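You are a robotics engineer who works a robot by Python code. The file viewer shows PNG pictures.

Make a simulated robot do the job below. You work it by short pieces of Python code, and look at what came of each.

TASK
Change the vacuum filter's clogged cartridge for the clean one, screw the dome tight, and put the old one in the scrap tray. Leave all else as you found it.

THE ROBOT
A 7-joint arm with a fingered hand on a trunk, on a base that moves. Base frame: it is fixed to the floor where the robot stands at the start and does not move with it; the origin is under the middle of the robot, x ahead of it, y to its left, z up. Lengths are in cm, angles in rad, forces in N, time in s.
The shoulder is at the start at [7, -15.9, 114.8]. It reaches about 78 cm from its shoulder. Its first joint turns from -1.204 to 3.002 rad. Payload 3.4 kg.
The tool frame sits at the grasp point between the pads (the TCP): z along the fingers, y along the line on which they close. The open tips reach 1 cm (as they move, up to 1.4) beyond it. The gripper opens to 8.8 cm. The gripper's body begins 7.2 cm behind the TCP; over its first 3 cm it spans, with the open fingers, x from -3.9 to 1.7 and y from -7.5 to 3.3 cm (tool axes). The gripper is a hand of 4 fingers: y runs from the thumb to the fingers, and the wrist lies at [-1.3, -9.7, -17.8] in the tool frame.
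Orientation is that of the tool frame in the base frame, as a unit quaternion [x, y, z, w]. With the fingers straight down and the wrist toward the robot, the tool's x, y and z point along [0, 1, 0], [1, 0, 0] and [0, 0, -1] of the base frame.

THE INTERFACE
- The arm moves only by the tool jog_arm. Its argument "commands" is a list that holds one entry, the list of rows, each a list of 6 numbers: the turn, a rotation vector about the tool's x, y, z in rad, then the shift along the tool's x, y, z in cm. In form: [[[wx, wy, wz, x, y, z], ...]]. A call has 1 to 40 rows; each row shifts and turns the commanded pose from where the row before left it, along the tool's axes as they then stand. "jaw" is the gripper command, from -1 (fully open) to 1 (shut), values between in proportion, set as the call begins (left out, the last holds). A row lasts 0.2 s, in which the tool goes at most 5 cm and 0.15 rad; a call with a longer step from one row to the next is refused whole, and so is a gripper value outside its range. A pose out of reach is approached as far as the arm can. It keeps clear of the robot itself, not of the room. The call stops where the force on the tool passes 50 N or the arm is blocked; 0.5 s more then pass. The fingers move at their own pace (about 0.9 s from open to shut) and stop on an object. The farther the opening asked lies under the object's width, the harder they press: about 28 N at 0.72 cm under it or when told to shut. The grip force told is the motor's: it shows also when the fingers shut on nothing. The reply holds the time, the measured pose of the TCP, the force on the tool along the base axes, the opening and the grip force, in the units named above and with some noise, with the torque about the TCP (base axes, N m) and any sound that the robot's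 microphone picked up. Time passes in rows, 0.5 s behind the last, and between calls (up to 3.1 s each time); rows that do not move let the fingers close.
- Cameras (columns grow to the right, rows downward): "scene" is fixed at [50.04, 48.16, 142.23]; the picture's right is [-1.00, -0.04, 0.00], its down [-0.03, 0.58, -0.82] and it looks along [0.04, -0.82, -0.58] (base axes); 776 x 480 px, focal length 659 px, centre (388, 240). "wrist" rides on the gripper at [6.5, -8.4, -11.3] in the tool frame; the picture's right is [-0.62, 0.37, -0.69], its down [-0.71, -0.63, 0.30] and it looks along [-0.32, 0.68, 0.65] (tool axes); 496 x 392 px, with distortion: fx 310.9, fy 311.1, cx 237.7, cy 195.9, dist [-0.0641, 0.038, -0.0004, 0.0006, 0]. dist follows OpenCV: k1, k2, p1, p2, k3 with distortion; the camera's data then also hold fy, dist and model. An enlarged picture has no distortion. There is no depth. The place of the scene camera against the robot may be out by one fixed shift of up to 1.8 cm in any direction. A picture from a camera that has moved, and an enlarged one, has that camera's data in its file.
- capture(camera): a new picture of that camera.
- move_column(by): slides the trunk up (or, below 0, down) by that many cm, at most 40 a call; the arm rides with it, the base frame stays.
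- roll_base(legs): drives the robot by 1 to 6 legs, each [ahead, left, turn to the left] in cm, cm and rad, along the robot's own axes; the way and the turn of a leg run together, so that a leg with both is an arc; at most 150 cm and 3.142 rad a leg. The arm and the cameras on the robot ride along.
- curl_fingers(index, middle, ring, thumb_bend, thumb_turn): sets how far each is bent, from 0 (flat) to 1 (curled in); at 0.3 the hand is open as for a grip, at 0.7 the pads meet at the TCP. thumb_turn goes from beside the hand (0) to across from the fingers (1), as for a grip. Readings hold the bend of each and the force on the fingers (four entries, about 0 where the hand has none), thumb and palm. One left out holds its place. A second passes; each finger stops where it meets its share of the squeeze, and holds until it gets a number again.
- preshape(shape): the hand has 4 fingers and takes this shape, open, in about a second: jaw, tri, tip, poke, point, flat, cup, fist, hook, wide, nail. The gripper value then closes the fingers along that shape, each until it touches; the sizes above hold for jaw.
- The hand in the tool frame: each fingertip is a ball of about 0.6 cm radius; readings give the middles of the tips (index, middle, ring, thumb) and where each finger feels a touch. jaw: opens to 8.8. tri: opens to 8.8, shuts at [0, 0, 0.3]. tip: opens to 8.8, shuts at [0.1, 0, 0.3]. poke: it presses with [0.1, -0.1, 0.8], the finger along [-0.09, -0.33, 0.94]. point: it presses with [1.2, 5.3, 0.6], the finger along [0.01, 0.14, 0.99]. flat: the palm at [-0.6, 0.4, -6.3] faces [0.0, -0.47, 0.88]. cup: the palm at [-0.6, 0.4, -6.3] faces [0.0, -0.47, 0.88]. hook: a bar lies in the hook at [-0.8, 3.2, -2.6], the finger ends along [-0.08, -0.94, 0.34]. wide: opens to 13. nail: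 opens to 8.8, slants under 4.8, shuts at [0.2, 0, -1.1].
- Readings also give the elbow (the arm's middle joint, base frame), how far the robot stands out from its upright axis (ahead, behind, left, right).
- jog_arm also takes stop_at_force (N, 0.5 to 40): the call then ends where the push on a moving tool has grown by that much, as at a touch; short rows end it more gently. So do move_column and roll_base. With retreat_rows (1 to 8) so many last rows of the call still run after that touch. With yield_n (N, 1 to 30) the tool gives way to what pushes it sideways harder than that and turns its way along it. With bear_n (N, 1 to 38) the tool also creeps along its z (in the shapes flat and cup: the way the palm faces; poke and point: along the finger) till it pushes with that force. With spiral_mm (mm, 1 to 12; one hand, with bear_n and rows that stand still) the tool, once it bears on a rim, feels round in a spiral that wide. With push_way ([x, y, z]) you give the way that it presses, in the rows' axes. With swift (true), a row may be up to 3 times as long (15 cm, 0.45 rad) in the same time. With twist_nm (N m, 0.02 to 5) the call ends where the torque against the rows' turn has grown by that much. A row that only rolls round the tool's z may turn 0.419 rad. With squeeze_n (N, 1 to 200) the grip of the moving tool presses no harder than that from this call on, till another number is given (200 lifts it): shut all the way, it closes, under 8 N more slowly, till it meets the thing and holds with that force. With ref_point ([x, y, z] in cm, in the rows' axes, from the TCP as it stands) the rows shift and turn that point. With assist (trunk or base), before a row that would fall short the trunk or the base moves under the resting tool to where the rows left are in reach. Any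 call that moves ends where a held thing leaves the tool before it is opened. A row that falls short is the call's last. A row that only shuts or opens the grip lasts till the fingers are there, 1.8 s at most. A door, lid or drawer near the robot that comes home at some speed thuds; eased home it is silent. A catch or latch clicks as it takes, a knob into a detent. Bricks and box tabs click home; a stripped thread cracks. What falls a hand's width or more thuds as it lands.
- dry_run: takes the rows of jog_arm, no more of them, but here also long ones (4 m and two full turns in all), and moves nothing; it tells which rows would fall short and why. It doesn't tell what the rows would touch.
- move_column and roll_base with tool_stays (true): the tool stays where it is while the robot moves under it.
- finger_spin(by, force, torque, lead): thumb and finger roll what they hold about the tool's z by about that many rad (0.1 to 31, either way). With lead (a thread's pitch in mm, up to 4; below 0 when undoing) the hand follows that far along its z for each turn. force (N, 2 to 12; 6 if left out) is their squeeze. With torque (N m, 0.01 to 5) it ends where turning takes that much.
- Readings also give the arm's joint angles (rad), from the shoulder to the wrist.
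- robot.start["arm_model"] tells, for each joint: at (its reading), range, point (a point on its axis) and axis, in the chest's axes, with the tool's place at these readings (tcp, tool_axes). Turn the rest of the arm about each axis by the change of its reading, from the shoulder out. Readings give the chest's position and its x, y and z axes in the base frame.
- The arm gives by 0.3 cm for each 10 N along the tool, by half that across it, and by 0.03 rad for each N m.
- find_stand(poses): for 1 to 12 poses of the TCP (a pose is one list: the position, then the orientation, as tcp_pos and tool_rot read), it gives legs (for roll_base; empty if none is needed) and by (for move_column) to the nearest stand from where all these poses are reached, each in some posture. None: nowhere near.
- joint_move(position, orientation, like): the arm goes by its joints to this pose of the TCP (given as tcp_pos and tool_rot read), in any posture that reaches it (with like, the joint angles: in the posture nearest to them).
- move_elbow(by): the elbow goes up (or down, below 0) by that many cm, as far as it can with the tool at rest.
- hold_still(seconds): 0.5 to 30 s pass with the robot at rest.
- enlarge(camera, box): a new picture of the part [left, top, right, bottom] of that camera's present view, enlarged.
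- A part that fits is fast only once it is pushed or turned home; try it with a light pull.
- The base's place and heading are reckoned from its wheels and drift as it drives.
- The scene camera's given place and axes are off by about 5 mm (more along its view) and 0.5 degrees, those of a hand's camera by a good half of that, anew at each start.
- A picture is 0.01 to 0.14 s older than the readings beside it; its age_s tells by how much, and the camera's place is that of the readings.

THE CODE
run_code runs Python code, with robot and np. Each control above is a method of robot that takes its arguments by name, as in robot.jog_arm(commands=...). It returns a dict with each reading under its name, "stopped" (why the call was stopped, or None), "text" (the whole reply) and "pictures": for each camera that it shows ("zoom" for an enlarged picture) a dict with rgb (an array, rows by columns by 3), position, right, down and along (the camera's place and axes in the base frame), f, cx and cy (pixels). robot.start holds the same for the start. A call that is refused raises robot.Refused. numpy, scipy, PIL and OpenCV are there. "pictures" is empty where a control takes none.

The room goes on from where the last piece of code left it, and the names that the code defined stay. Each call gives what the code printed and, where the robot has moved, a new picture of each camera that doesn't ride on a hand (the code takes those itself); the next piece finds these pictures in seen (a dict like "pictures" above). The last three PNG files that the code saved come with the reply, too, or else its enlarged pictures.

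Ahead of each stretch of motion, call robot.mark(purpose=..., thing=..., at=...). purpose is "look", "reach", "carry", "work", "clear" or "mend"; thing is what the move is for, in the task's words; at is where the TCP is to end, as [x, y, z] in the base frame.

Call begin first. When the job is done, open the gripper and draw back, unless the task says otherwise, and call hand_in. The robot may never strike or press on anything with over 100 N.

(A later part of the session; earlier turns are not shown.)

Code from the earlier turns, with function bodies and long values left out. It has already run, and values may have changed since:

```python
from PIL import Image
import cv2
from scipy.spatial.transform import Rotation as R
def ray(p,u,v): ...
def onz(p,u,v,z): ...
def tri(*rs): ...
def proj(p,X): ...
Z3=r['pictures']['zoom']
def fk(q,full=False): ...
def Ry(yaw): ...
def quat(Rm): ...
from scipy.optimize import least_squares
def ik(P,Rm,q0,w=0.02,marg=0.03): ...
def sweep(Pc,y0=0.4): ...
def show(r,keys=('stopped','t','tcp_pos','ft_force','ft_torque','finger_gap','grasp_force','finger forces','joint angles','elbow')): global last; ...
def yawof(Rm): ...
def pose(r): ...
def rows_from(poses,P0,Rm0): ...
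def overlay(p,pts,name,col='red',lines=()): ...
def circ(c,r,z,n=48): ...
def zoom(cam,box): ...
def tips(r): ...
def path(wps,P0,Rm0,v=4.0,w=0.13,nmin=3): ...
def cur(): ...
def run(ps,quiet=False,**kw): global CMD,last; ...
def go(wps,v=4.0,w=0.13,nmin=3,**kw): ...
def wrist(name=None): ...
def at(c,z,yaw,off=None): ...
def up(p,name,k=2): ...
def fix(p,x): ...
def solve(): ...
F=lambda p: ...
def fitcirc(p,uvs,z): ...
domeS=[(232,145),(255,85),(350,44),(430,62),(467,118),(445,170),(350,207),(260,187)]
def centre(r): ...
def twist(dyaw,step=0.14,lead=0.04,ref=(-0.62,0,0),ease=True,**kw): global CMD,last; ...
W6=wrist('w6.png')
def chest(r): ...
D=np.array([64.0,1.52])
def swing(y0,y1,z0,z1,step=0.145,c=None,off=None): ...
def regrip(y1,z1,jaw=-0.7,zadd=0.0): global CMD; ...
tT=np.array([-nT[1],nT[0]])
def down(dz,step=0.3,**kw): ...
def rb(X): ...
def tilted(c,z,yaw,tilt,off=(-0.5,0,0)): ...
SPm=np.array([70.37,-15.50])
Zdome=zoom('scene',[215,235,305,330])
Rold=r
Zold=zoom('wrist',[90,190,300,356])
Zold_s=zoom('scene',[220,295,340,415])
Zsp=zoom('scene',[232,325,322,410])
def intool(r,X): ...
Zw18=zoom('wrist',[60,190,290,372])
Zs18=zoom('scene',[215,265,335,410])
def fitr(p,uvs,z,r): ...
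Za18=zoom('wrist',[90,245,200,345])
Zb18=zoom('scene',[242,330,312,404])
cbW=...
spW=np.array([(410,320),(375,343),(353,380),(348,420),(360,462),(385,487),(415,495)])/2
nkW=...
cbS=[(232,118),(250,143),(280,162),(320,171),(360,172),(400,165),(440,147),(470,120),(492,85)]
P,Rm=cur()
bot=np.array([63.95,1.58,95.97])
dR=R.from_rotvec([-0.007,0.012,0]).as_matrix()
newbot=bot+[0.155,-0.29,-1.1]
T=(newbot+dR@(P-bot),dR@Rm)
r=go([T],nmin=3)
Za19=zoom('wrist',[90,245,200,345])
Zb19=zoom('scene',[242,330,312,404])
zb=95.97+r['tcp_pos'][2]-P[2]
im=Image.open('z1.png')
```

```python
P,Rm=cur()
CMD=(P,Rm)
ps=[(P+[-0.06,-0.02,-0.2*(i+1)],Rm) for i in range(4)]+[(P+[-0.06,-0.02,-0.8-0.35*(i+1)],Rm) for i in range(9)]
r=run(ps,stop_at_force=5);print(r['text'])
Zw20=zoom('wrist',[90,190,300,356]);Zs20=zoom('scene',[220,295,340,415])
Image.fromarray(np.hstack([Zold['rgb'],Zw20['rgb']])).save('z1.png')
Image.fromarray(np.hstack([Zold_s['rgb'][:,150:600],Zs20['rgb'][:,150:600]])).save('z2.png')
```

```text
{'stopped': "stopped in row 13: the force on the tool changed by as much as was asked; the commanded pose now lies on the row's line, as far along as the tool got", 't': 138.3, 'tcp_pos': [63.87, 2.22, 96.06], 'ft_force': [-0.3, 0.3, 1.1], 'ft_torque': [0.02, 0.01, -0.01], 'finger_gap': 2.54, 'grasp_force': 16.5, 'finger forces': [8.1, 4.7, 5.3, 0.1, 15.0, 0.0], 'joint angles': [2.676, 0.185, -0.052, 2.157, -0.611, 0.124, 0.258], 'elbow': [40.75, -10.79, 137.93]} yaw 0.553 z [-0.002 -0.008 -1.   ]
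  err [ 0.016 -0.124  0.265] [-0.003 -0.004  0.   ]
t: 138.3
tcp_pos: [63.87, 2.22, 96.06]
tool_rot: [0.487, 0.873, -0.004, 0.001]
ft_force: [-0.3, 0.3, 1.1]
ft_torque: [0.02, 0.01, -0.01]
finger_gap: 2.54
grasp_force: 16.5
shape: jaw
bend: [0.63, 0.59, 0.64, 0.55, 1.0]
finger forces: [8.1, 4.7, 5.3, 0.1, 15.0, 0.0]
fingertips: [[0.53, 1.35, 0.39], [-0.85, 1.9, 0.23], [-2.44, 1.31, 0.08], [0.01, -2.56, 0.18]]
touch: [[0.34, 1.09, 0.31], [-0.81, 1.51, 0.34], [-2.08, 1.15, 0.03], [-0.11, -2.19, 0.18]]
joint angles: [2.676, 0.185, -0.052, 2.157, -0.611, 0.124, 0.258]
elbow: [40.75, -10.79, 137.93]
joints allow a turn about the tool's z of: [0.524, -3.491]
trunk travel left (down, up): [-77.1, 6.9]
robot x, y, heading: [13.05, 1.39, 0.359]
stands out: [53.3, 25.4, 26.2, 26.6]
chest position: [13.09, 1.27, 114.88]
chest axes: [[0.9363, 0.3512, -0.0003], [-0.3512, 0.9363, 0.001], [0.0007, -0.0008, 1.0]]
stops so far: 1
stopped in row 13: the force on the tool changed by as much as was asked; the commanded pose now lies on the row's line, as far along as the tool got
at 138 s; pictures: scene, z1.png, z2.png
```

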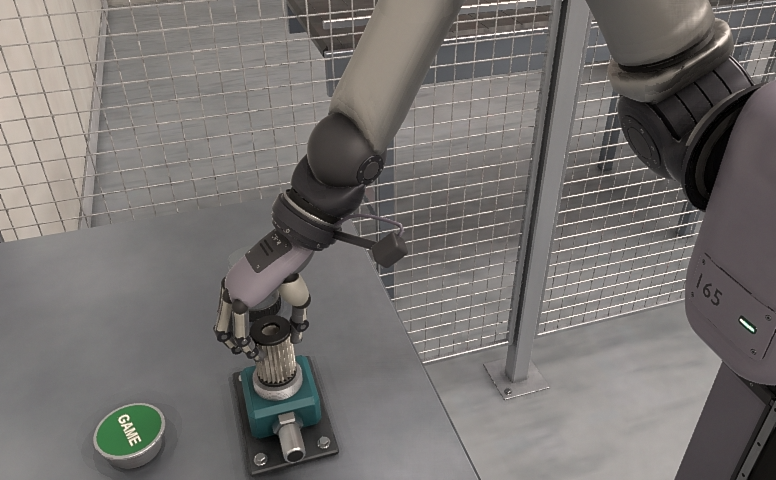

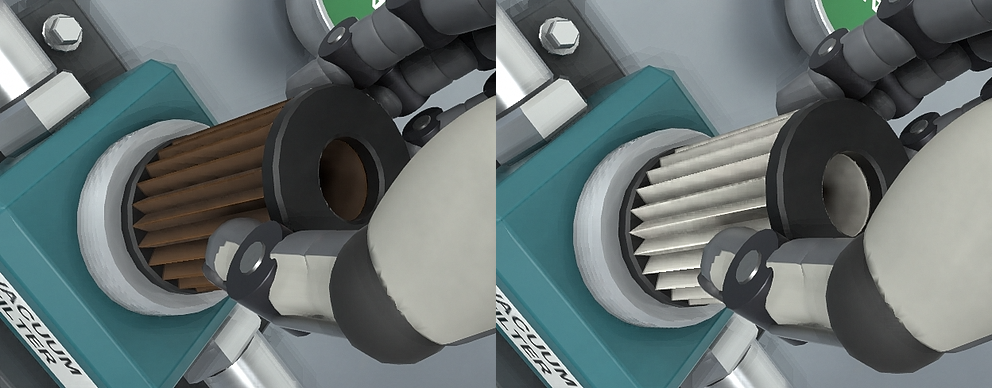

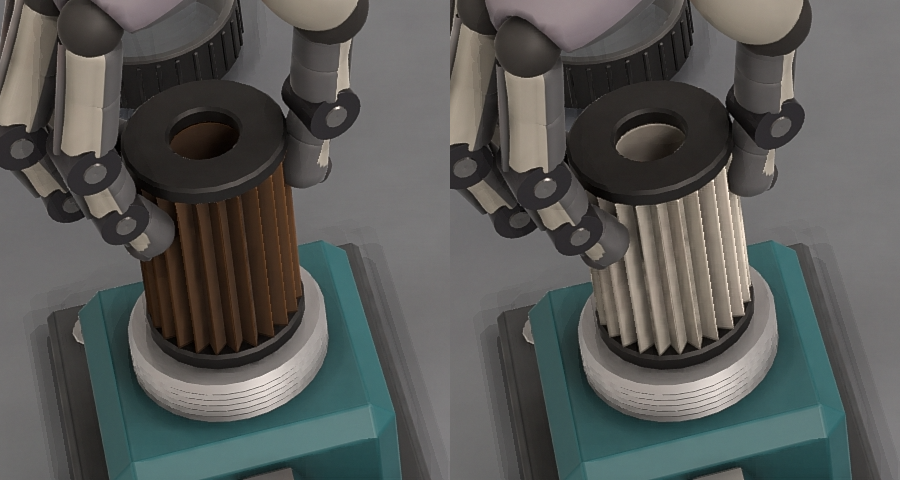

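```python
print(centre(last),centre(Rold))
CMD=None
P,Rm=cur()
robot.mark(purpose='clear',thing='the clean cartridge',at=[P[0],P[1],100.3])
r=run([(P,Rm)]*2+path([(P+[0,0,4.2],Rm)],P,Rm,v=2.5,nmin=3),jaw=-0.75)
Zs21=zoom('scene',[220,295,340,415]);Image.fromarray(np.hstack([Z3['rgb'][:,150:600],Zs21['rgb'][:,150:600]])).save('z2.png')
SP2=SPm+[0,-0.05]
YD=1.4
robot.mark(purpose='reach',thing='the dome',at=at(SP2,91.0,YD)[0].tolist())
CMD=None
ps=path([at(0.5*(SP2+D),100,1.0),at(SP2,96,YD),at(SP2,91.0,YD)],*cur(),v=2.5)
print(robot.dry_run(commands=[rows_from(ps,*cur())])['text'])
r=run(ps)
Zw22=zoom('wrist',[90,170,320,352]);overlay(F(Zw22),[],'z1.png',lines=[circ(SP2,2.8,92.85),circ(SP2,2.95,85.15)])
Image.open('z1.png').resize((992,776),Image.LANCZOS).save('z1.png')
```

```text
(array([-0.96 , -0.438,  2.332]), array([64.002,  1.173, 96.068])) (array([-0.744, -0.141,  2.284]), array([64.03 ,  1.282, 96.306]))
{'stopped': None, 't': 141.0, 'tcp_pos': [63.9, 2.22, 100.31], 'ft_force': [-0.2, 0.6, 0.1], 'ft_torque': [0.01, 0.03, -0.04], 'finger_gap': 7.75, 'grasp_force': 0.0, 'finger forces': [0.1, 0.0, 0.1, 0.0, 0.0, 0.0], 'joint angles': [2.805, 0.255, -0.016, 2.15, -0.627, -0.038, 0.246], 'elbow': [38.65, -13.78, 139.18]} yaw 0.553 z [-0.002 -0.008 -1.   ]
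  err [0.03 0.   0.05] [-0. -0. -0.]
every row is in reach
fingertips at the last pose, as now bent (base frame): [[70.0, -10.9, 90.5], [71.4, -11.2, 90.6], [72.8, -11.4, 90.9], [69.0, -19.9, 90.6]]
{'stopped': None, 't': 143.9, 'tcp_pos': [69.8, -15.32, 90.97], 'ft_force': [0.6, -0.7, 0.9], 'ft_torque': [0.0, 0.02, 0.0], 'finger_gap': 7.75, 'grasp_force': 0.0, 'finger forces': [0.1, 0.0, 0.1, 0.0, 0.1, 0.1], 'joint angles': [2.323, 1.225, 0.375, 1.442, -0.541, -0.922, -1.412], 'elbow': [43.06, -32.0, 120.14]} yaw 1.399 z [-0.006  0.001 -1.   ]
  err [ 0.021  0.128 -0.03 ] [ 0.001  0.006 -0.001]
at 144 s; pictures: scene, z2.png, z1.png
```

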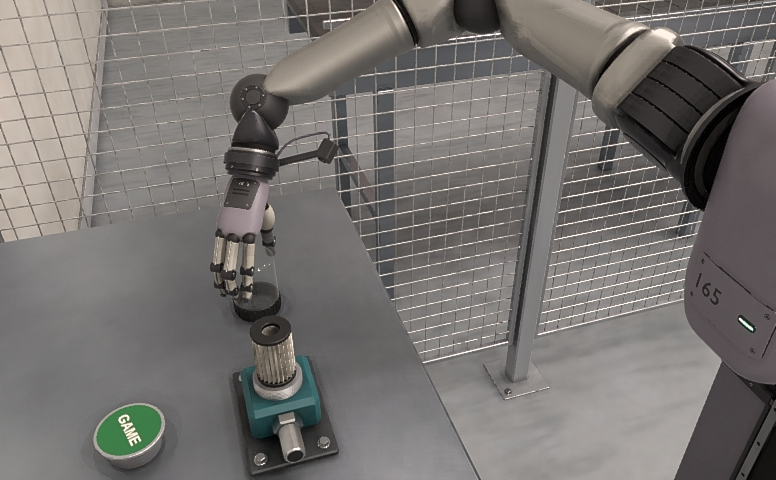

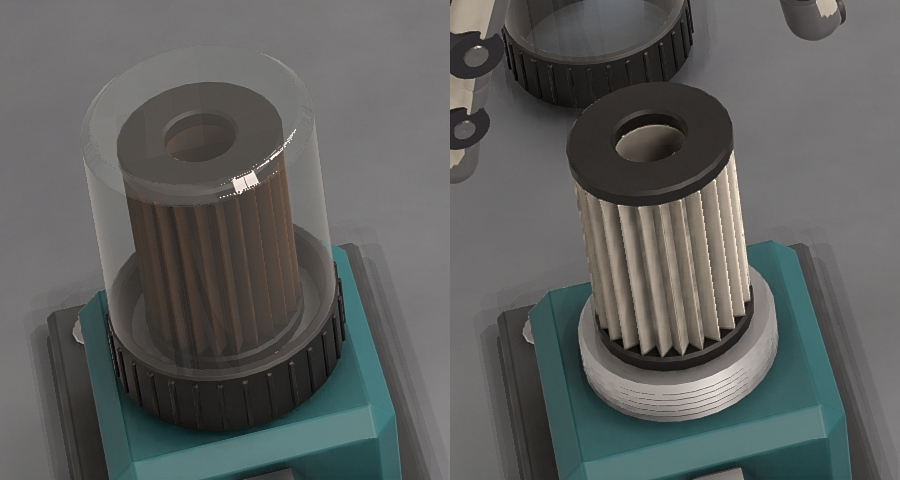

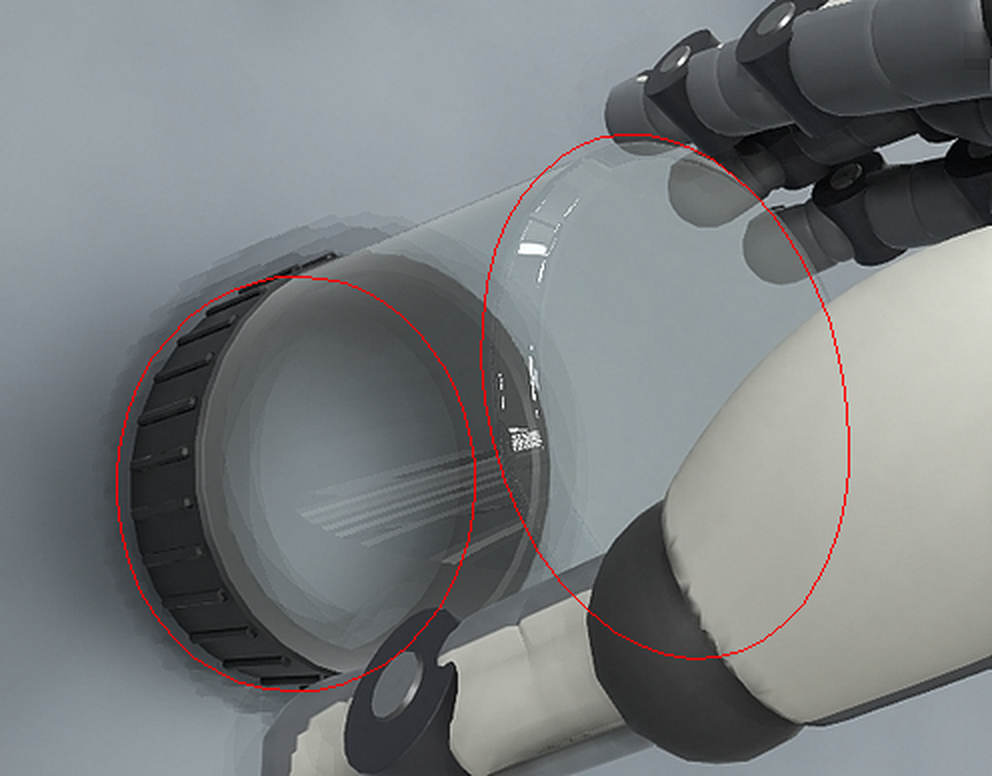

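```python
T=cur()
r=run([T]*5,jaw=1,squeeze_n=200);print(centre(r),r['fingertips'])
R23=r;W23=wrist()
assert 3.8<r['finger_gap']<5.8
cc=centre(r)[0];OD=np.array([cc[0]+0.08,cc[1],0]);print(OD)
D2=np.array([63.99,1.45])
CMD=None
wps=[at(SP2,95,YD+0.1,OD),at(D2-9*tT,104.3,2.3,OD),at(D2,104.6,3.05,OD)]
ps=path(wps,*cur(),v=2.5,w=0.14)
for p,_ in ps:print(np.round(p,1),round(np.linalg.norm(p[:2]-D2),1),round(p[2]-5.9,1))
print(len(ps),robot.dry_run(commands=[rows_from(ps,*cur())])['text'])
Zw23=zoom('wrist',[90,170,320,352]);up(Zw23,'z1.png')
```

```text
{'stopped': None, 't': 146.4, 'tcp_pos': [69.81, -15.33, 90.95], 'ft_force': [0.8, 0.0, 0.6], 'ft_torque': [0.01, -0.02, 0.02], 'finger_gap': 4.52, 'grasp_force': 27.7, 'finger forces': [15.3, 8.2, 4.0, 0.0, 26.5, 0.0], 'joint angles': [2.325, 1.225, 0.374, 1.442, -0.541, -0.922, -1.412], 'elbow': [43.06, -32.0, 120.14]} yaw 1.399 z [-0.006  0.001 -1.   ]
  err [ 0.031  0.118 -0.05 ] [ 0.001  0.006 -0.001]
(array([-0.823, -0.153,  3.272]), array([ 70.594, -15.622,  90.945])) [[0.53, 2.83, 0.32], [-0.99, 3.11, 0.3], [-2.4, 2.75, 0.0], [0.14, -3.28, 0.36]]
[-0.743 -0.153  0.   ]
[ 69.8 -15.3  91.9] 17.8 86.0
[ 69.7 -15.3  93.7] 17.7 87.8
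[ 69.6 -15.3  95.8] 17.6 89.9
[ 69.2 -14.6  97.9] 16.8 92.0
[ 68.7 -13.3 100. ] 15.5 94.1
[ 68.1 -11.6 101.8] 13.7 95.9
[ 67.4  -9.8 103.3] 11.8 97.4
[ 66.8  -8.1 104.1] 10.0 98.2
[ 66.3  -6.7 104.3] 8.5 98.4
[ 65.8  -5.3 104.4] 7.0 98.5
[ 65.3  -3.8 104.5] 5.4 98.6
[ 64.8  -2.4 104.6] 3.9 98.7
[ 64.3  -0.9 104.6] 2.4 98.7
[ 64.    0.2 104.6] 1.3 98.7
[ 63.8   0.7 104.6] 0.8 98.7
15 every row is in reach
fingertips at the last pose, as now bent (base frame): [[60.9, 0.4, 104.2], [60.7, 1.9, 104.2], [61.2, 3.2, 104.5], [67.0, 0.2, 104.3]]
at 146 s; pictures: scene, z1.png
```

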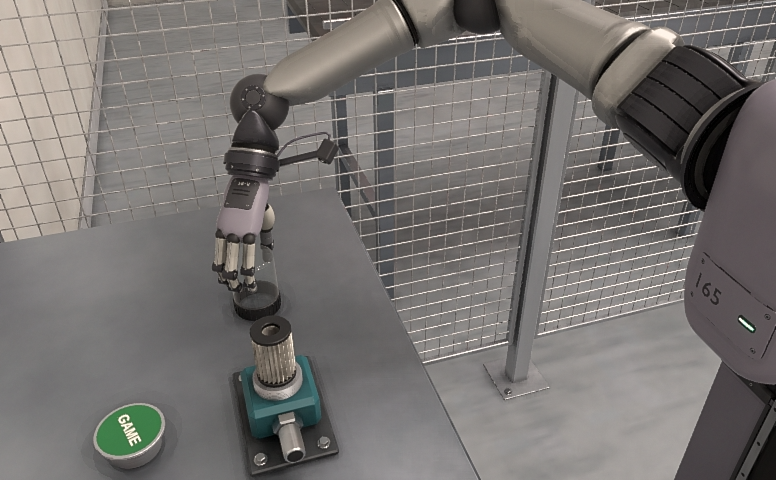

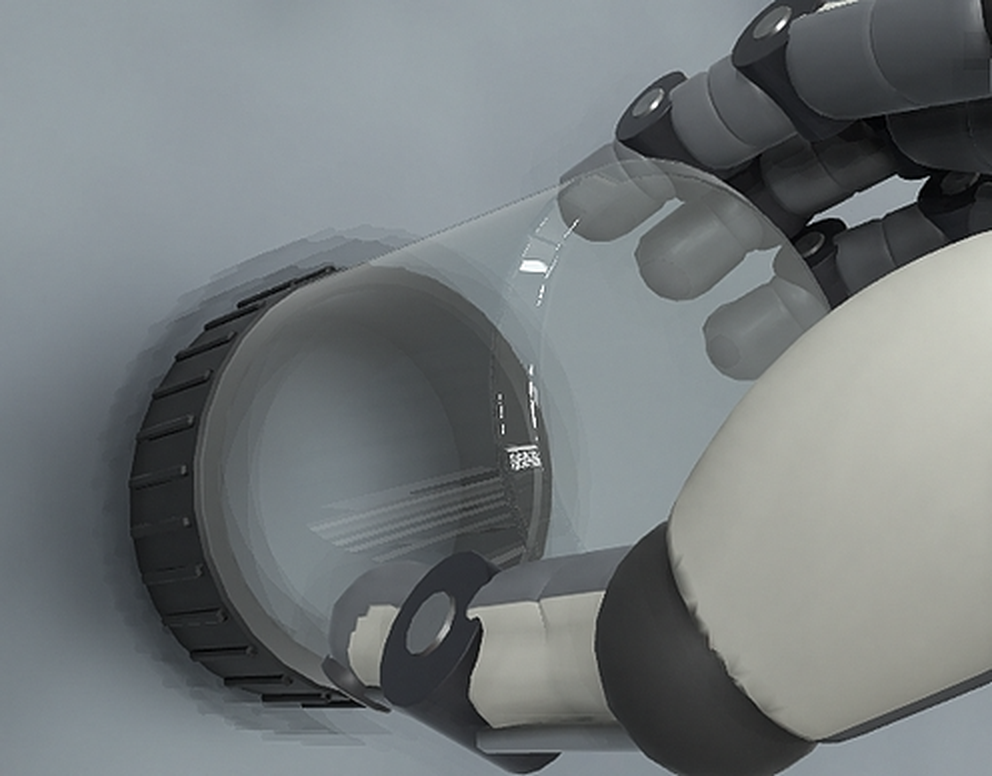

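```python
wps=[at(SP2,95,YD+0.1,OD),at(D2-9*tT,104.8,2.3,OD),at(D2,104.9,3.05,OD)]
robot.mark(purpose='carry',thing='the dome',at=at(D2,96.6,3.05,OD)[0].tolist())
r=go(wps,v=2.5,w=0.14);print(centre(r));R24=r
Zw24=zoom('wrist',[60,190,300,380]);up(Zw24,'z1.png')
Zs24=zoom('scene',[215,230,325,400]);Image.fromarray(Zs24['rgb']).save('z2.png')
zb=r['tcp_pos'][2]-5.85
Zs24b=zoom('scene',[230,290,315,365])
overlay(F(Zs24b),[],'z3.png',lines=[circ((64.0,1.5),2.9,zb),circ((64.0,1.5),2.0,97.5)])
```

```text
{'stopped': None, 't': 149.8, 'tcp_pos': [63.59, 0.6, 104.86], 'ft_force': [-0.1, -0.5, -0.5], 'ft_torque': [0.0, -0.03, -0.02], 'finger_gap': 4.27, 'grasp_force': 27.6, 'finger forces': [14.6, 8.6, 4.9, 0.1, 27.2, 0.1], 'joint angles': [2.164, 0.579, 0.763, 1.211, -0.476, -1.82, -2.313], 'elbow': [50.12, -16.34, 126.64]} yaw 3.05 z [-0.001 -0.001 -1.   ]
  err [-0.18  -0.124 -0.04 ] [-0.001  0.001 -0.   ]
(array([-1.104, -0.173,  3.272]), array([ 63.863,   1.683, 104.858]))
at 150 s; pictures: scene, z1.png, z2.png, z3.png
```

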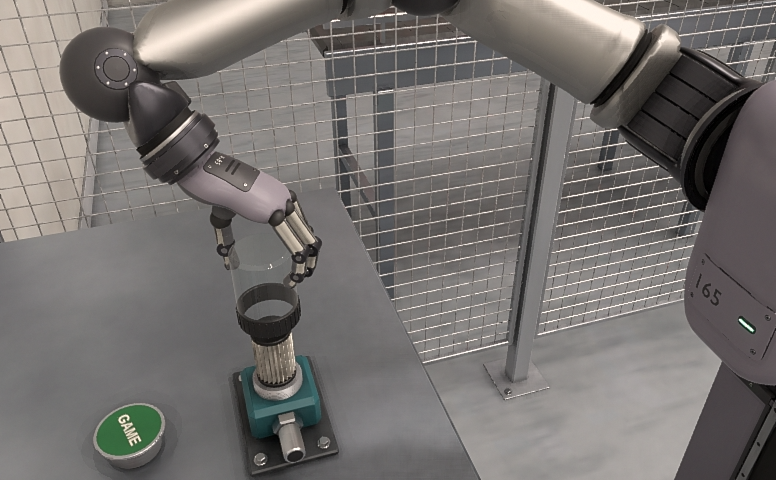

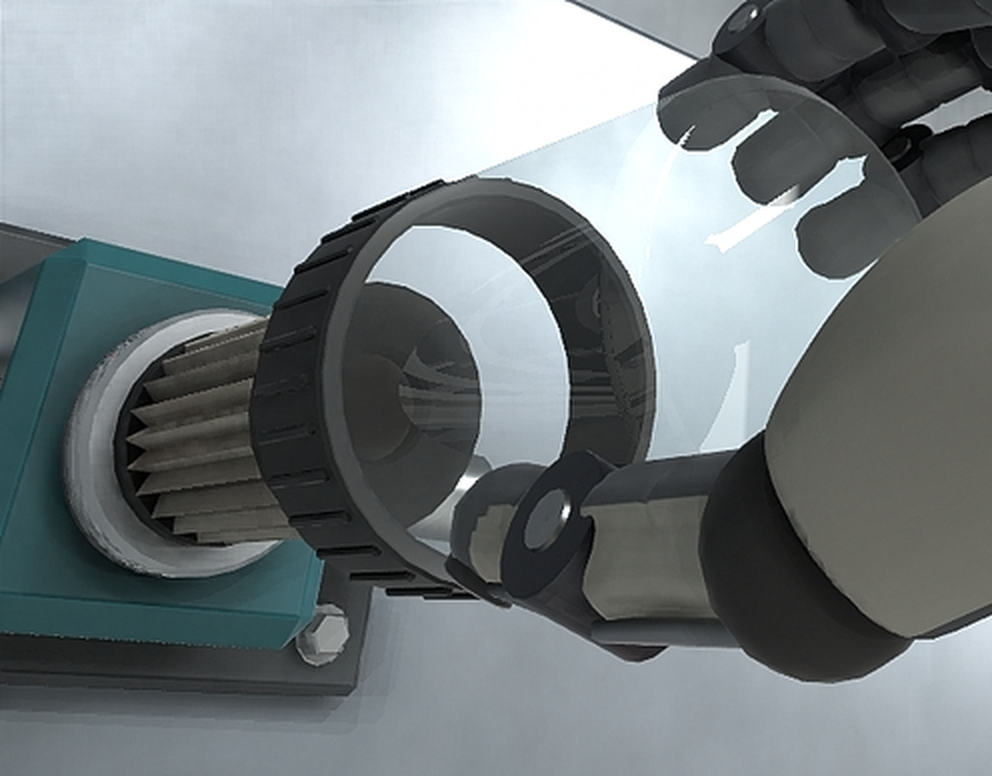

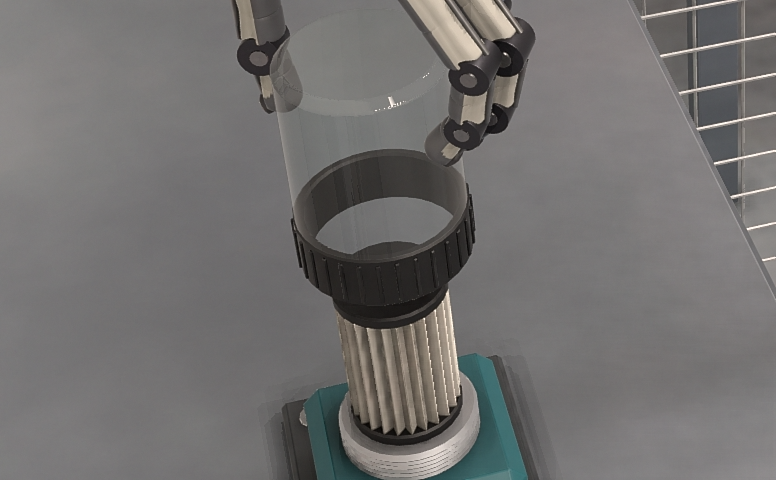

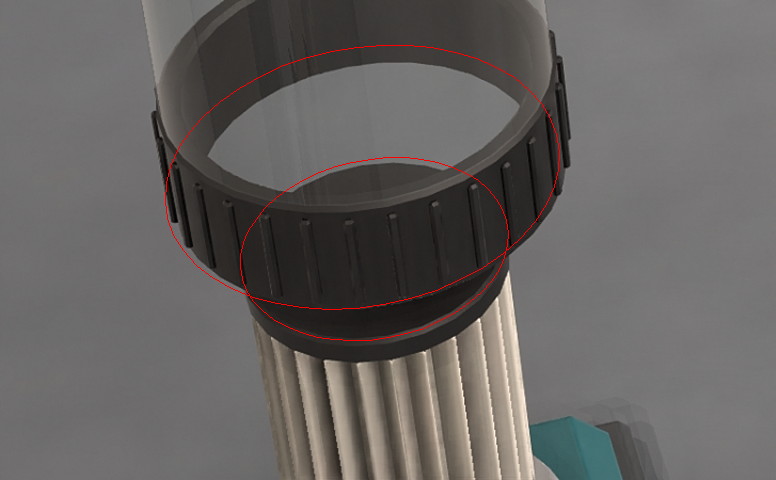

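```python
rtW=np.array([(322,400),(330,310),(365,240),(420,190),(480,178),(540,193),(600,240),(640,300),(657,380),(650,440),(335,470),(375,540),(430,580)])/2
ibW=np.array([(420,227),(470,235),(520,268),(555,320),(570,390),(565,450)])/2
ibS=[(210,155),(250,110),(320,75),(400,62),(470,75),(518,103)]
rtS=[(165,150),(200,183),(260,205),(320,211),(400,200),(480,165),(530,120),(553,70)]
for z in(100.3,100.5,100.7,100.9):print('ring top',z,fitcirc(F(Zw24),rtW,z),fitcirc(F(Zs24b),rtS,z))
for z in(98.8,99,99.2):print('inner bottom',z,fitcirc(F(Zw24),ibW,z),fitcirc(F(Zs24b),ibS,z))
ctW=np.array([(375,282),(420,295),(460,330),(482,400),(470,470),(440,515),(410,535)])/2
print('cart top',fitr(F(Zw24),ctW,97.5,1.98))
cbW2=np.array([(185,343),(145,370),(122,410),(113,455),(122,500),(150,532),(185,545)])/2
print('cart bottom',fitcirc(F(Zw24),cbW2,91.3),fitr(F(Zw24),cbW2,91.3,2.0))
Zs25=zoom('scene',[218,228,312,300]);Image.fromarray(Zs25['rgb']).save('z1.png')
# dome in hand now against the dome in hand on its thread
a=zoom('wrist',[100,185,290,350])
def crop(p):return cv2.resize(p['rgb'][185:350,100:290],None,fx=3,fy=3,interpolation=cv2.INTER_CUBIC)
Wn=wrist()
Image.fromarray(np.hstack([crop(W6),crop(Wn)])).save('z2.png')
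```

```text
ring top 100.3 (array([63.627,  1.798]), np.float64(2.963), np.float64(0.034)) (array([64.173,  0.773]), np.float64(2.977), np.float64(0.008))
ring top 100.5 (array([63.721,  1.696]), np.float64(2.926), np.float64(0.033)) (array([64.102,  1.001]), np.float64(2.963), np.float64(0.008))
ring top 100.7 (array([63.815,  1.594]), np.float64(2.889), np.float64(0.033)) (array([64.031,  1.23 ]), np.float64(2.948), np.float64(0.008))
ring top 100.9 (array([63.908,  1.492]), np.float64(2.852), np.float64(0.033)) (array([63.961,  1.459]), np.float64(2.934), np.float64(0.008))
inner bottom 98.8 (array([63.852,  1.63 ]), np.float64(2.61), np.float64(0.008)) (array([63.925,  1.31 ]), np.float64(2.54), np.float64(0.009))
inner bottom 99 (array([63.935,  1.538]), np.float64(2.58), np.float64(0.008)) (array([63.858,  1.528]), np.float64(2.528), np.float64(0.009))
inner bottom 99.2 (array([64.018,  1.447]), np.float64(2.55), np.float64(0.008)) (array([63.79 ,  1.746]), np.float64(2.516), np.float64(0.009))
cart top (array([64.067,  1.466]), 0.026)
cart bottom (array([63.97 ,  1.431]), np.float64(1.957), np.float64(0.019)) (array([63.937,  1.475]), 0.023)
at 150 s; pictures: z1.png, z2.png
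```

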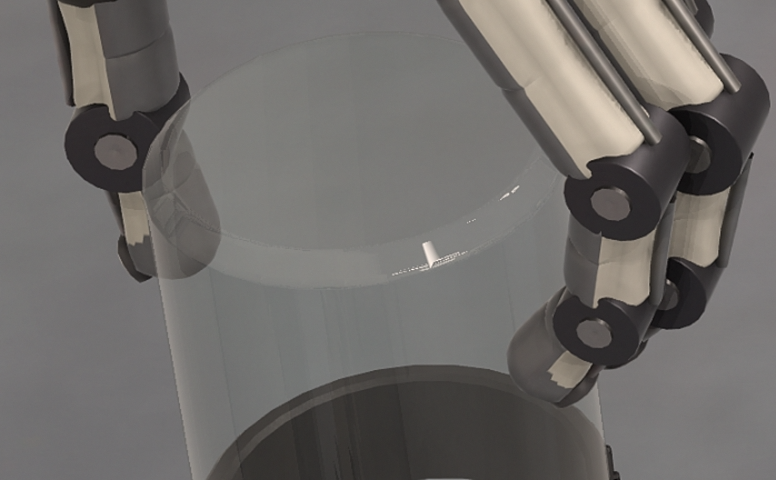

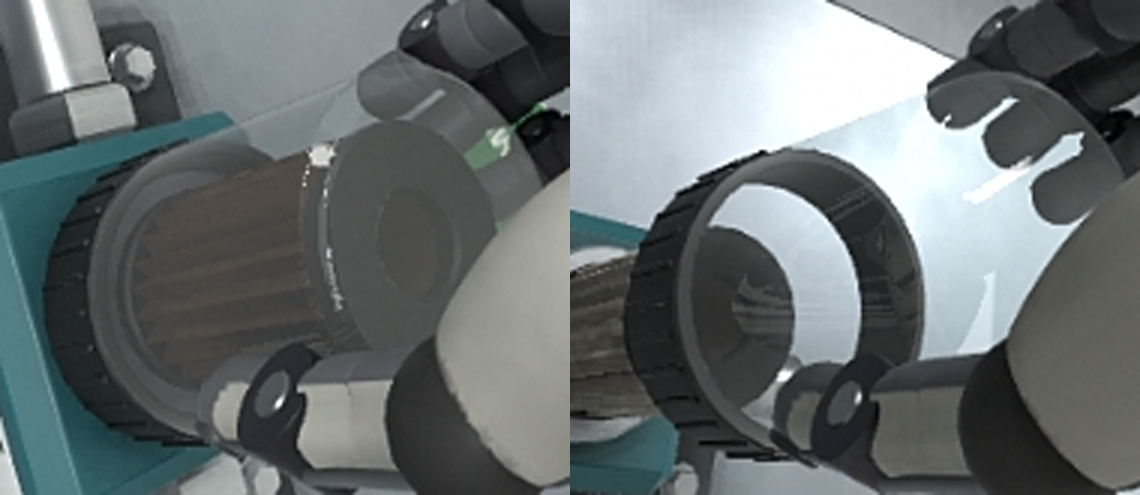

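```python
dtS=[(143,190),(175,95),(260,45),(350,31),(430,38),(200,265),(310,289),(430,270),(520,215)]
print(fitcirc(F(Zs25),dtS,106.7),fitcirc(F(Z3),domeS,97.9),fitcirc(F(Zdome),[(224,138),(255,85),(350,50),(425,66),(458,112),(435,160),(340,194),(255,180)],92.8),
      fitcirc(F(Zdome),[(258,345),(275,368),(330,383),(400,380),(460,352),(487,305)],87.0))
CMD=None
P,Rm=cur()
ps=path([(P+[0.1,-0.03,-1.2],Rm),(P+[0.1,-0.03,-6.9],Rm)],P,Rm,v=0.8)
r=run(ps,stop_at_force=3)
zb=r['tcp_pos'][2]-5.85;print(zb)
Zs26=zoom('scene',[232,335,322,410]);overlay(F(Zs26),[],'z1.png',lines=[circ((64.02,1.48),2.9,zb),circ((64.02,1.48),2.9,zb+1.85),circ((64.02,1.48),2.5,90.2)])
Zw26=zoom('wrist',[85,215,250,360]);overlay(F(Zw26),[],'z2.png',lines=[circ((64.0,1.46),2.9,zb),circ((64.0,1.46),2.9,zb+1.85),circ((64.0,1.46),2.5,90.2)])
Image.open('z2.png').resize((992,776),Image.LANCZOS).save('z2.png')
```

```text
(array([63.981,  1.357]), np.float64(2.859), np.float64(0.088)) (array([63.928,  1.546]), np.float64(2.843), np.float64(0.066)) (array([ 70.384, -15.558]), np.float64(2.846), np.float64(0.059)) (array([ 70.389, -15.415]), np.float64(2.933), np.float64(0.051))
{'stopped': None, 't': 153.2, 'tcp_pos': [63.79, 0.66, 97.91], 'ft_force': [-0.6, -0.4, -0.5], 'ft_torque': [0.0, 0.0, 0.02], 'finger_gap': 4.23, 'grasp_force': 28.1, 'finger forces': [15.0, 9.1, 4.0, 0.1, 26.7, 0.1], 'joint angles': [2.035, 0.593, 0.759, 1.241, -0.538, -1.686, -2.353], 'elbow': [51.06, -16.16, 123.91]} yaw 3.048 z [ 0.  0. -1.]
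  err [ 0.1   0.09 -0.05] [ 0.001 -0.001 -0.001]
92.06
at 153 s; pictures: scene, z1.png, z2.png
```

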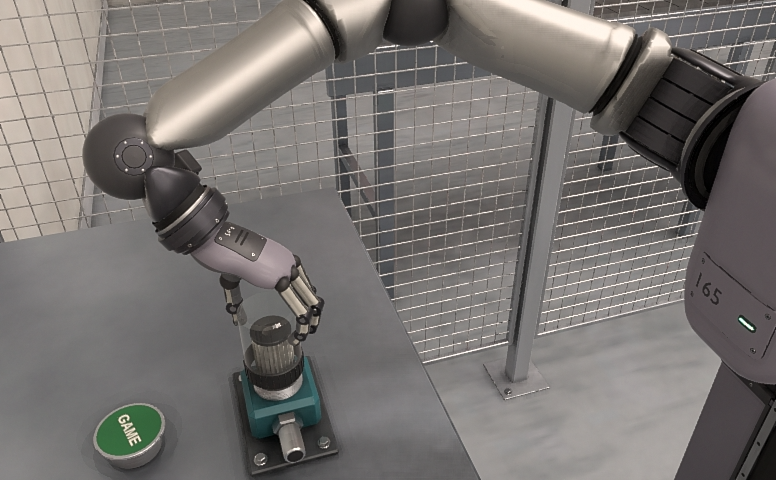

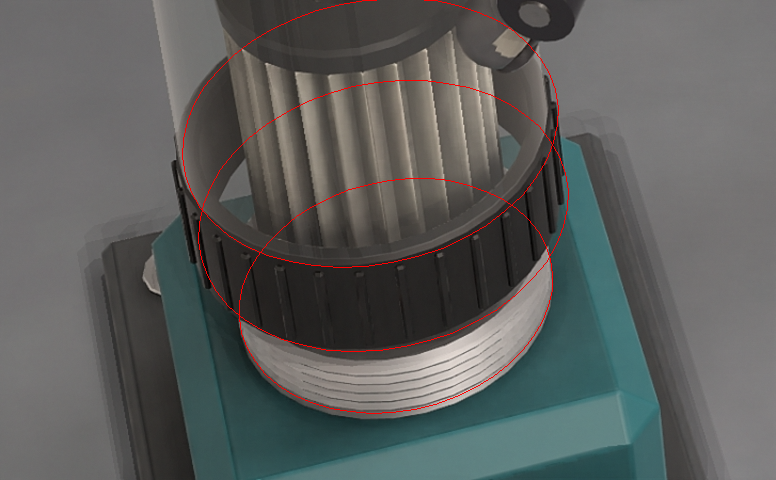

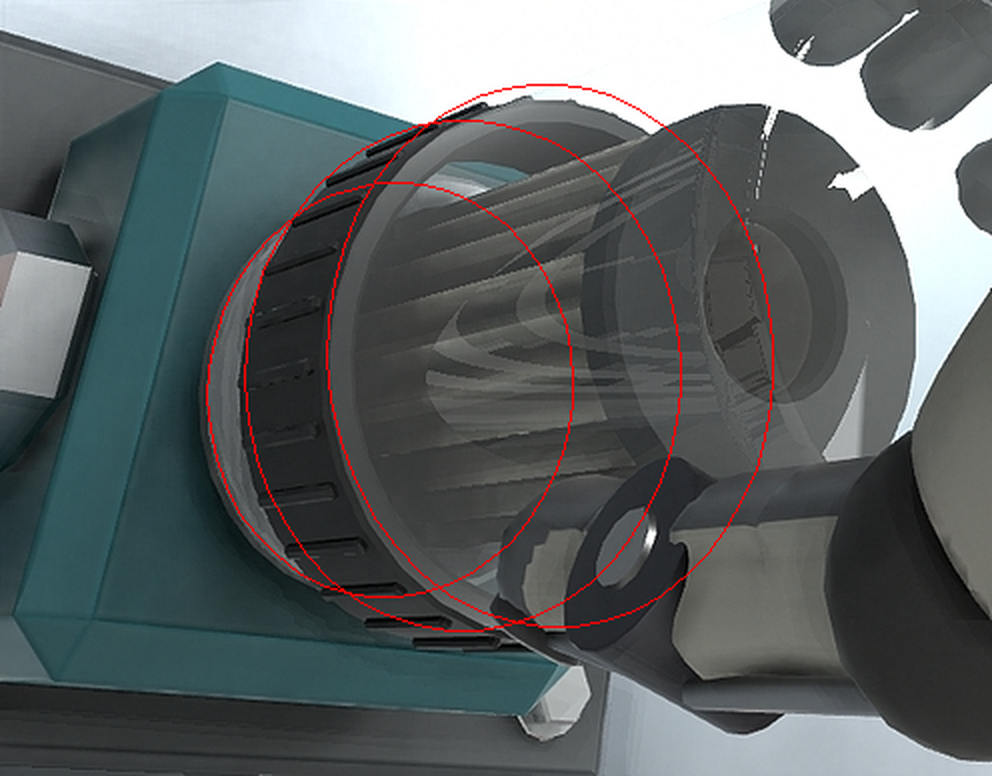

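```python
P,Rm=cur()
ps=[(P+[-0.12,-0.08,-0.15],Rm)]+[(P+[-0.12,-0.08,-0.15-0.2*(i+1)],Rm) for i in range(9)]
r=run(ps,stop_at_force=4);print(r['text'].split('\n')[-3:]);print(centre(r))
Zs27=zoom('scene',[220,295,340,415])
Image.fromarray(np.hstack([Z3['rgb'][:,150:600],Zs27['rgb'][:,150:600]])).save('z1.png')
```

```text
{'stopped': "stopped in row 9: the force on the tool changed by as much as was asked; the commanded pose now lies on the row's line, as far along as the tool got", 't': 155.5, 'tcp_pos': [63.78, 0.62, 96.64], 'ft_force': [-0.4, 3.0, 0.4], 'ft_torque': [-0.04, -0.04, 0.02], 'finger_gap': 4.2, 'grasp_force': 27.7, 'finger forces': [15.0, 9.2, 4.1, 0.0, 26.2, 0.1], 'joint angles': [2.016, 0.595, 0.75, 1.25, -0.545, -1.656, -2.363], 'elbow': [51.28, -16.32, 123.55]} yaw 3.048 z [ 0.  0. -1.]
  err [0.21 0.13 0.63] [ 0.001 -0.001 -0.001]
['chest axes: [[0.9363, 0.3513, -0.001], [-0.3513, 0.9363, 0.0006], [0.0012, -0.0002, 1.0]]', 'stops so far: 1', "stopped in row 9: the force on the tool changed by as much as was asked; the commanded pose now lies on the row's line, as far along as the tool got"]
(array([-1.12 , -0.181,  3.291]), array([64.064,  1.718, 96.64 ]))
at 155 s; pictures: scene, z1.png
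```

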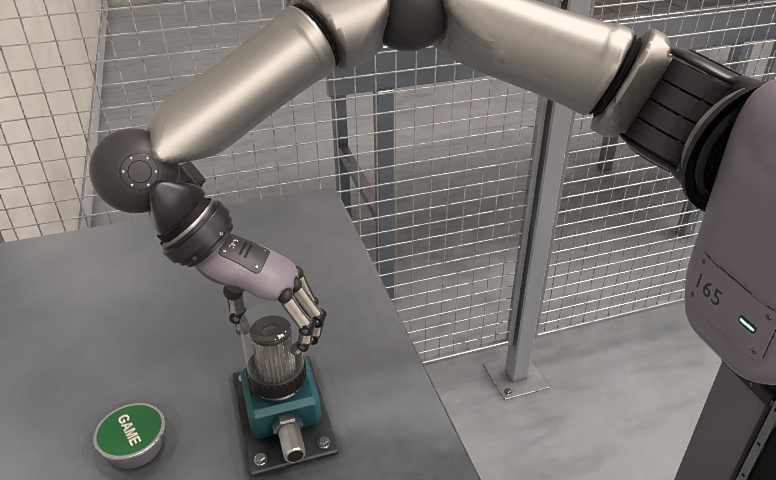

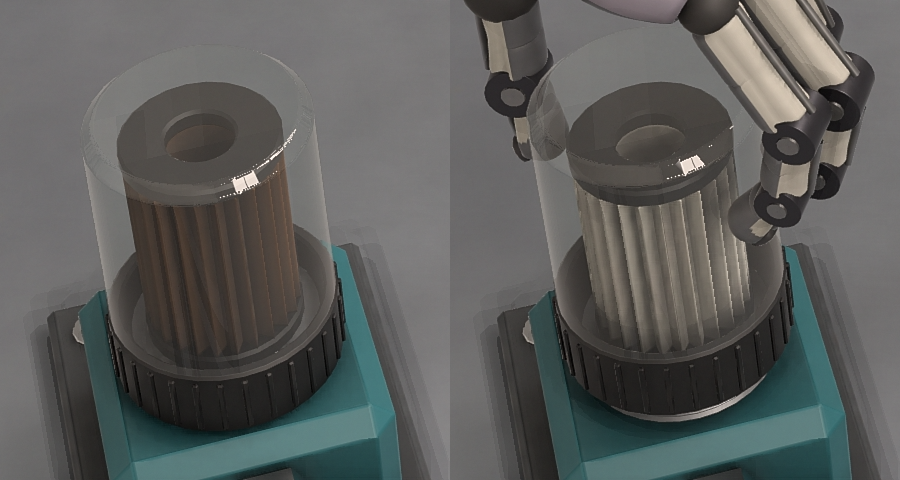

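```python
robot.mark(purpose='work',thing='the dome',at=at(D2,96.4,-1.6,(-0.9,-0.13,0))[0].tolist())
r=twist(-4.6,ref=(-0.92,-0.13,0),step=0.14,lead=0.0,bear_n=4,twist_nm=0.5)
print(r['text'])
def cmp(name='z1.png'):
    Zx=zoom('scene',[220,295,340,415])
    Image.fromarray(np.hstack([Z3['rgb'][:,150:600],Zx['rgb'][:,150:600]])).save(name);return Zx
Zs28=cmp()
```

```text
{'stopped': "stopped in row 25: the arm was blocked (upper arm on the robot's body); the commanded pose is now the measured one", 't': 161.4, 'tcp_pos': [64.3, 2.03, 96.38], 'ft_force': [1.4, -1.8, -0.2], 'ft_torque': [0.0, 0.03, 0.05], 'finger_gap': 4.15, 'grasp_force': 28.4, 'finger forces': [15.6, 9.5, 4.5, 0.0, 25.7, 0.0], 'joint angles': [2.658, -0.349, -0.101, 2.159, 0.545, 0.045, 0.108], 'elbow': [35.59, 2.81, 136.89]} yaw -0.127 z [ 0.007  0.001 -1.   ]
  centre [-1.102 -0.134  3.242] [64.027  0.954 96.377] []
t: 161.4
tcp_pos: [64.3, 2.03, 96.38]
tool_rot: [0.751, 0.661, 0.003, 0.002]
ft_force: [1.4, -1.8, -0.2]
ft_torque: [0.0, 0.03, 0.05]
finger_gap: 4.15
grasp_force: 28.4
shape: jaw
bend: [0.5, 0.48, 0.51, 0.55, 0.99]
finger forces: [15.6, 9.5, 4.5, 0.0, 25.7, 0.0]
fingertips: [[0.52, 2.66, 0.32], [-1.06, 3.13, 0.32], [-2.32, 2.72, 0.0], [0.04, -3.17, 0.26]]
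touch: [[0.44, 2.44, 0.26], [-0.87, 2.71, 0.33], [-2.18, 2.39, -0.05], [0.01, -2.95, 0.27]]
joint angles: [2.658, -0.349, -0.101, 2.159, 0.545, 0.045, 0.108]
elbow: [35.59, 2.81, 136.89]
joints allow a turn about the tool's z of: [0.0, -4.189]
the upper arm leant on something, up to 46 N
trunk travel left (down, up): [-77.2, 6.8]
robot x, y, heading: [13.05, 1.39, 0.359]
stands out: [53.3, 25.4, 26.2, 25.9]
chest position: [13.06, 1.2, 114.83]
chest axes: [[0.9363, 0.3513, -0.0007], [-0.3513, 0.9363, 0.0011], [0.001, -0.0008, 1.0]]
hardest press of base, trunk or arm so far: 45 N
stops so far: 2
stopped in row 25: the arm was blocked (upper arm on the robot's body); the commanded pose is now the measured one
at 161 s; hardest press of base, trunk or arm so far: 45 N; pictures: scene, z1.png
```

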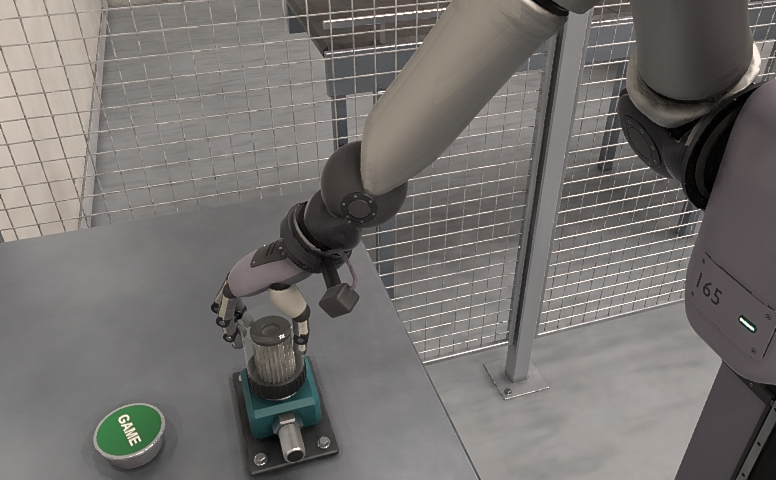

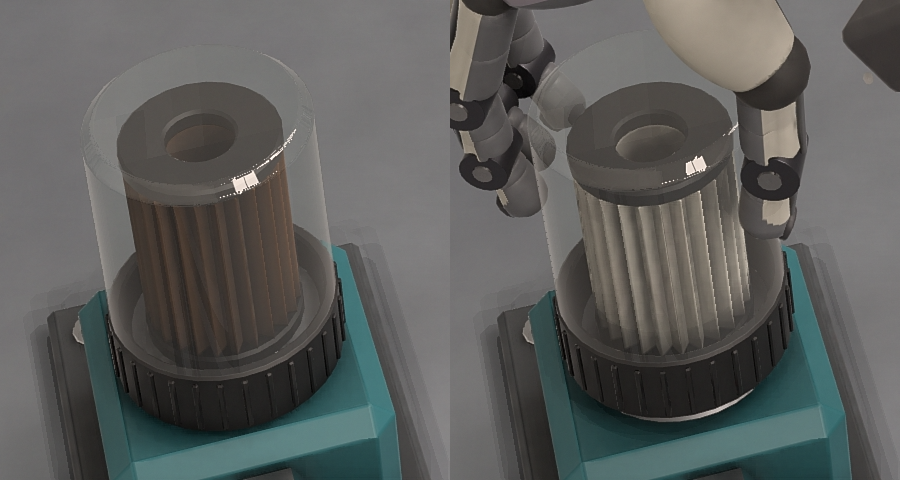

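```python
SCR=[3.175]
D=np.array([64.0,1.45]);OFF=np.array([-0.65,0,0])
CMD=None
P,Rm=cur();y0=yawof(Rm)
print(intool(last,[*D,96.38]))
ps=[(P,Rm)]+swing(y0,2.85,P[2],96.3)
print(len(ps),robot.dry_run(commands=[rows_from(ps,*cur())])['text'])
# what a low elbow would give along a stroke
cp,cR=chest(last)
def ik_el(Pw,Rw,q0,zel):
    def f(q):
        p,r,pts,_=fk(q,True)
        return np.concatenate([(p-cR.T@(Pw-cp)),20*R.from_matrix(r@(cR.T@Rw).T).as_rotvec(),[0.2*((cp+cR@pts[3])[2]-zel)]])
    s=least_squares(f,q0,max_nfev=50);return s.x,np.linalg.norm(s.fun)
for zel in(112,116,120):
    q=np.array([1.826,0.674,1.1,1.196,-0.771,-1.775,-2.241])
    for y in np.arange(3.0,-1.7,-0.5):
        q,e=ik_el(*at(D,96.3,y),q,zel);print(zel,round(y,1),q,round(e,2))
```

```text
[-0.613 -0.224 -0.003]
24 every row is in reach
fingertips at the last pose, as now bent (base frame): [[61.1, 1.2, 96.2], [61.1, 2.8, 96.2], [61.9, 3.9, 96.5], [66.8, -0.1, 96.2]]
112 3.0 [ 1.413  0.743  1.812  1.236 -1.149 -1.989 -2.019] 0.0
112 2.5 [ 1.386  0.909  1.825  1.394 -1.053 -1.702 -1.604] 0.0
112 2.0 [ 1.333  1.084  1.861  1.617 -1.09  -1.378 -1.162] 0.0
112 1.5 [ 1.248  1.223  1.929  1.855 -1.31  -1.101 -0.604] 0.0
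112 1.0 [ 1.187  1.284  1.975  2.059 -1.726 -1.008  0.129] 0.0
112 0.5 [ 1.246  1.236  1.903  2.181 -2.117 -1.2    0.855] 0.0
112 0.0 [ 1.342  1.09   1.798  2.182 -2.283 -1.553  1.416] 0.0
112 -0.5 [ 1.398  0.91   1.742  2.061 -2.263 -1.888  1.872] 0.0
112 -1.0 [ 1.422  0.758  1.726  1.858 -2.129 -2.123  2.295] 0.0
112 -1.5 [ 1.432  0.652  1.733  1.621 -1.93  -2.257  2.716] 0.0
116 3.0 [ 1.64   0.751  1.429  1.236 -0.945 -1.851 -2.104] 0.0
116 2.5 [ 1.651  0.918  1.426  1.394 -0.866 -1.574 -1.694] 0.0
116 2.0 [ 1.674  1.095  1.412  1.617 -0.917 -1.25  -1.246] 0.0
116 1.5 [ 1.712  1.237  1.381  1.855 -1.163 -0.961 -0.661] 0.0
116 1.0 [ 1.741  1.299  1.356  2.059 -1.644 -0.863  0.15 ] 0.0
116 0.5 [ 1.714  1.247  1.387  2.181 -2.068 -1.074  0.935] 0.0
116 0.0 [ 1.67   1.097  1.434  2.182 -2.207 -1.439  1.507] 0.0
116 -0.5 [ 1.646  0.915  1.461  2.061 -2.146 -1.77   1.962] 0.0
116 -1.0 [ 1.635  0.762  1.47   1.858 -1.975 -1.992  2.372] 0.0
116 -1.5 [ 1.631  0.657  1.467  1.621 -1.75  -2.11   2.765] 0.0
120 3.0 [ 1.857  0.695  1.05   1.236 -0.729 -1.728 -2.217] 0.0
120 2.5 [ 1.901  0.862  1.039  1.393 -0.662 -1.463 -1.809] 0.0
120 2.0 [ 1.985  1.036  0.992  1.617 -0.721 -1.137 -1.36 ] 0.0
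120 1.5 [ 2.109  1.17   0.898  1.855 -0.986 -0.828 -0.753] 0.0
120 1.0 [ 2.194  1.227  0.837  2.059 -1.553 -0.715  0.155] 0.0
120 0.5 [ 2.118  1.186  0.934  2.181 -2.027 -0.944  1.014] 0.0
120 0.0 [ 1.975  1.05   1.093  2.182 -2.14  -1.319  1.592] 0.0
120 -0.5 [ 1.885  0.877  1.188  2.061 -2.041 -1.641  2.036] 0.0
120 -1.0 [ 1.843  0.727  1.218  1.858 -1.838 -1.849  2.425] 0.0
120 -1.5 [ 1.826  0.619  1.204  1.621 -1.589 -1.957  2.782] 0.0
at 161 s; hardest press of base, trunk or arm so far: 45 N; pictures: scene
```

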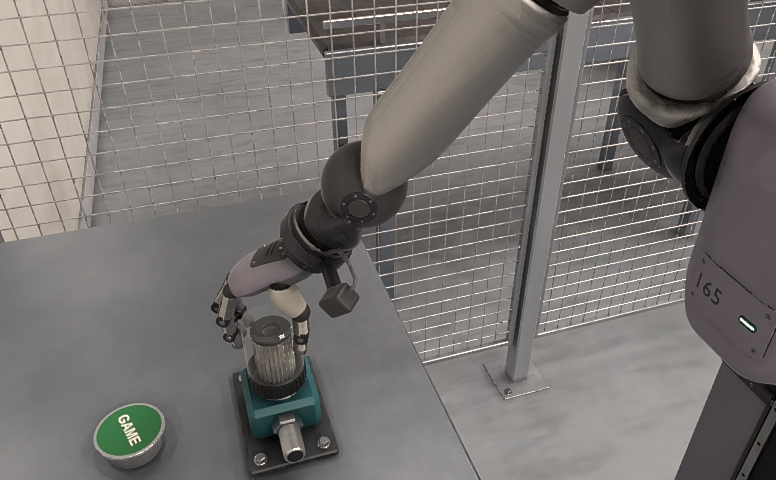

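```python
robot.mark(purpose='mend',thing='the dome',at=at(D,96.3,2.9)[0].tolist())
ps=[(P,Rm)]+swing(y0,2.9,P[2],96.3)
r=run(ps,jaw=-0.7);print(r['text'].split('\n')[-4:])
if r['stopped'] is None and r['elbow'][1]<-7:
    r=robot.move_elbow(by=116-r['elbow'][2]);show(r);CMD=None;print(r['text'])
```

```text
{'stopped': None, 't': 167.5, 'tcp_pos': [63.96, 0.96, 96.47], 'ft_force': [-0.2, 0.4, 0.9], 'ft_torque': [-0.02, -0.01, -0.01], 'finger_gap': 7.52, 'grasp_force': 0.2, 'finger forces': [0.0, 0.1, 0.0, 0.0, 0.0, 0.1], 'joint angles': [2.019, 0.628, 0.75, 1.262, -0.499, -1.597, -2.248], 'elbow': [51.38, -16.97, 123.47]} yaw 2.893 z [-0.005  0.004 -1.   ]
  err [0.116 0.141 0.17 ] [ 0.003  0.005 -0.007]
['chest position: [13.1, 1.2, 114.84]', 'chest axes: [[0.9363, 0.3512, -0.0009], [-0.3512, 0.9363, 0.0012], [0.0013, -0.0008, 1.0]]', 'hardest press of base, trunk or arm so far: 45 N', 'stops so far: 2']
{'stopped': None, 't': 169.1, 'tcp_pos': [63.94, 0.96, 96.45], 'ft_force': [-1.1, 0.3, -0.4], 'ft_torque': [0.02, -0.02, -0.02], 'finger_gap': 7.52, 'grasp_force': 0.1, 'finger forces': [0.1, 0.1, 0.1, 0.0, 0.0, 0.1], 'joint angles': [1.627, 0.782, 1.463, 1.264, -0.929, -1.81, -2.0], 'elbow': [51.79, -20.01, 115.98]} yaw 2.892 z [-0.004  0.002 -1.   ]
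t: 169.1
tcp_pos: [63.94, 0.96, 96.45]
tool_rot: [-0.614, 0.79, 0.002, -0.001]
ft_force: [-1.1, 0.3, -0.4]
ft_torque: [0.02, -0.02, -0.02]
finger_gap: 7.52
grasp_force: 0.1
shape: jaw
bend: [0.36, 0.36, 0.36, 0.36, 0.98]
finger forces: [0.1, 0.1, 0.1, 0.0, 0.0, 0.1]
fingertips: [[0.45, 4.23, 0.37], [-0.87, 4.3, 0.32], [-2.28, 4.36, -0.04], [-0.01, -4.49, 0.28]]
joint angles: [1.627, 0.782, 1.463, 1.264, -0.929, -1.81, -2.0]
elbow: [51.79, -20.01, 115.98]
trunk travel left (down, up): [-77.2, 6.8]
robot x, y, heading: [13.05, 1.39, 0.359]
stands out: [62.0, 25.4, 26.2, 40.2]
chest position: [13.05, 1.12, 114.83]
chest axes: [[0.9363, 0.3512, -0.0008], [-0.3512, 0.9363, 0.0013], [0.0012, -0.0009, 1.0]]
hardest press of base, trunk or arm so far: 45 N
stops so far: 2
at 169 s; hardest press of base, trunk or arm so far: 45 N; pictures: scene
```

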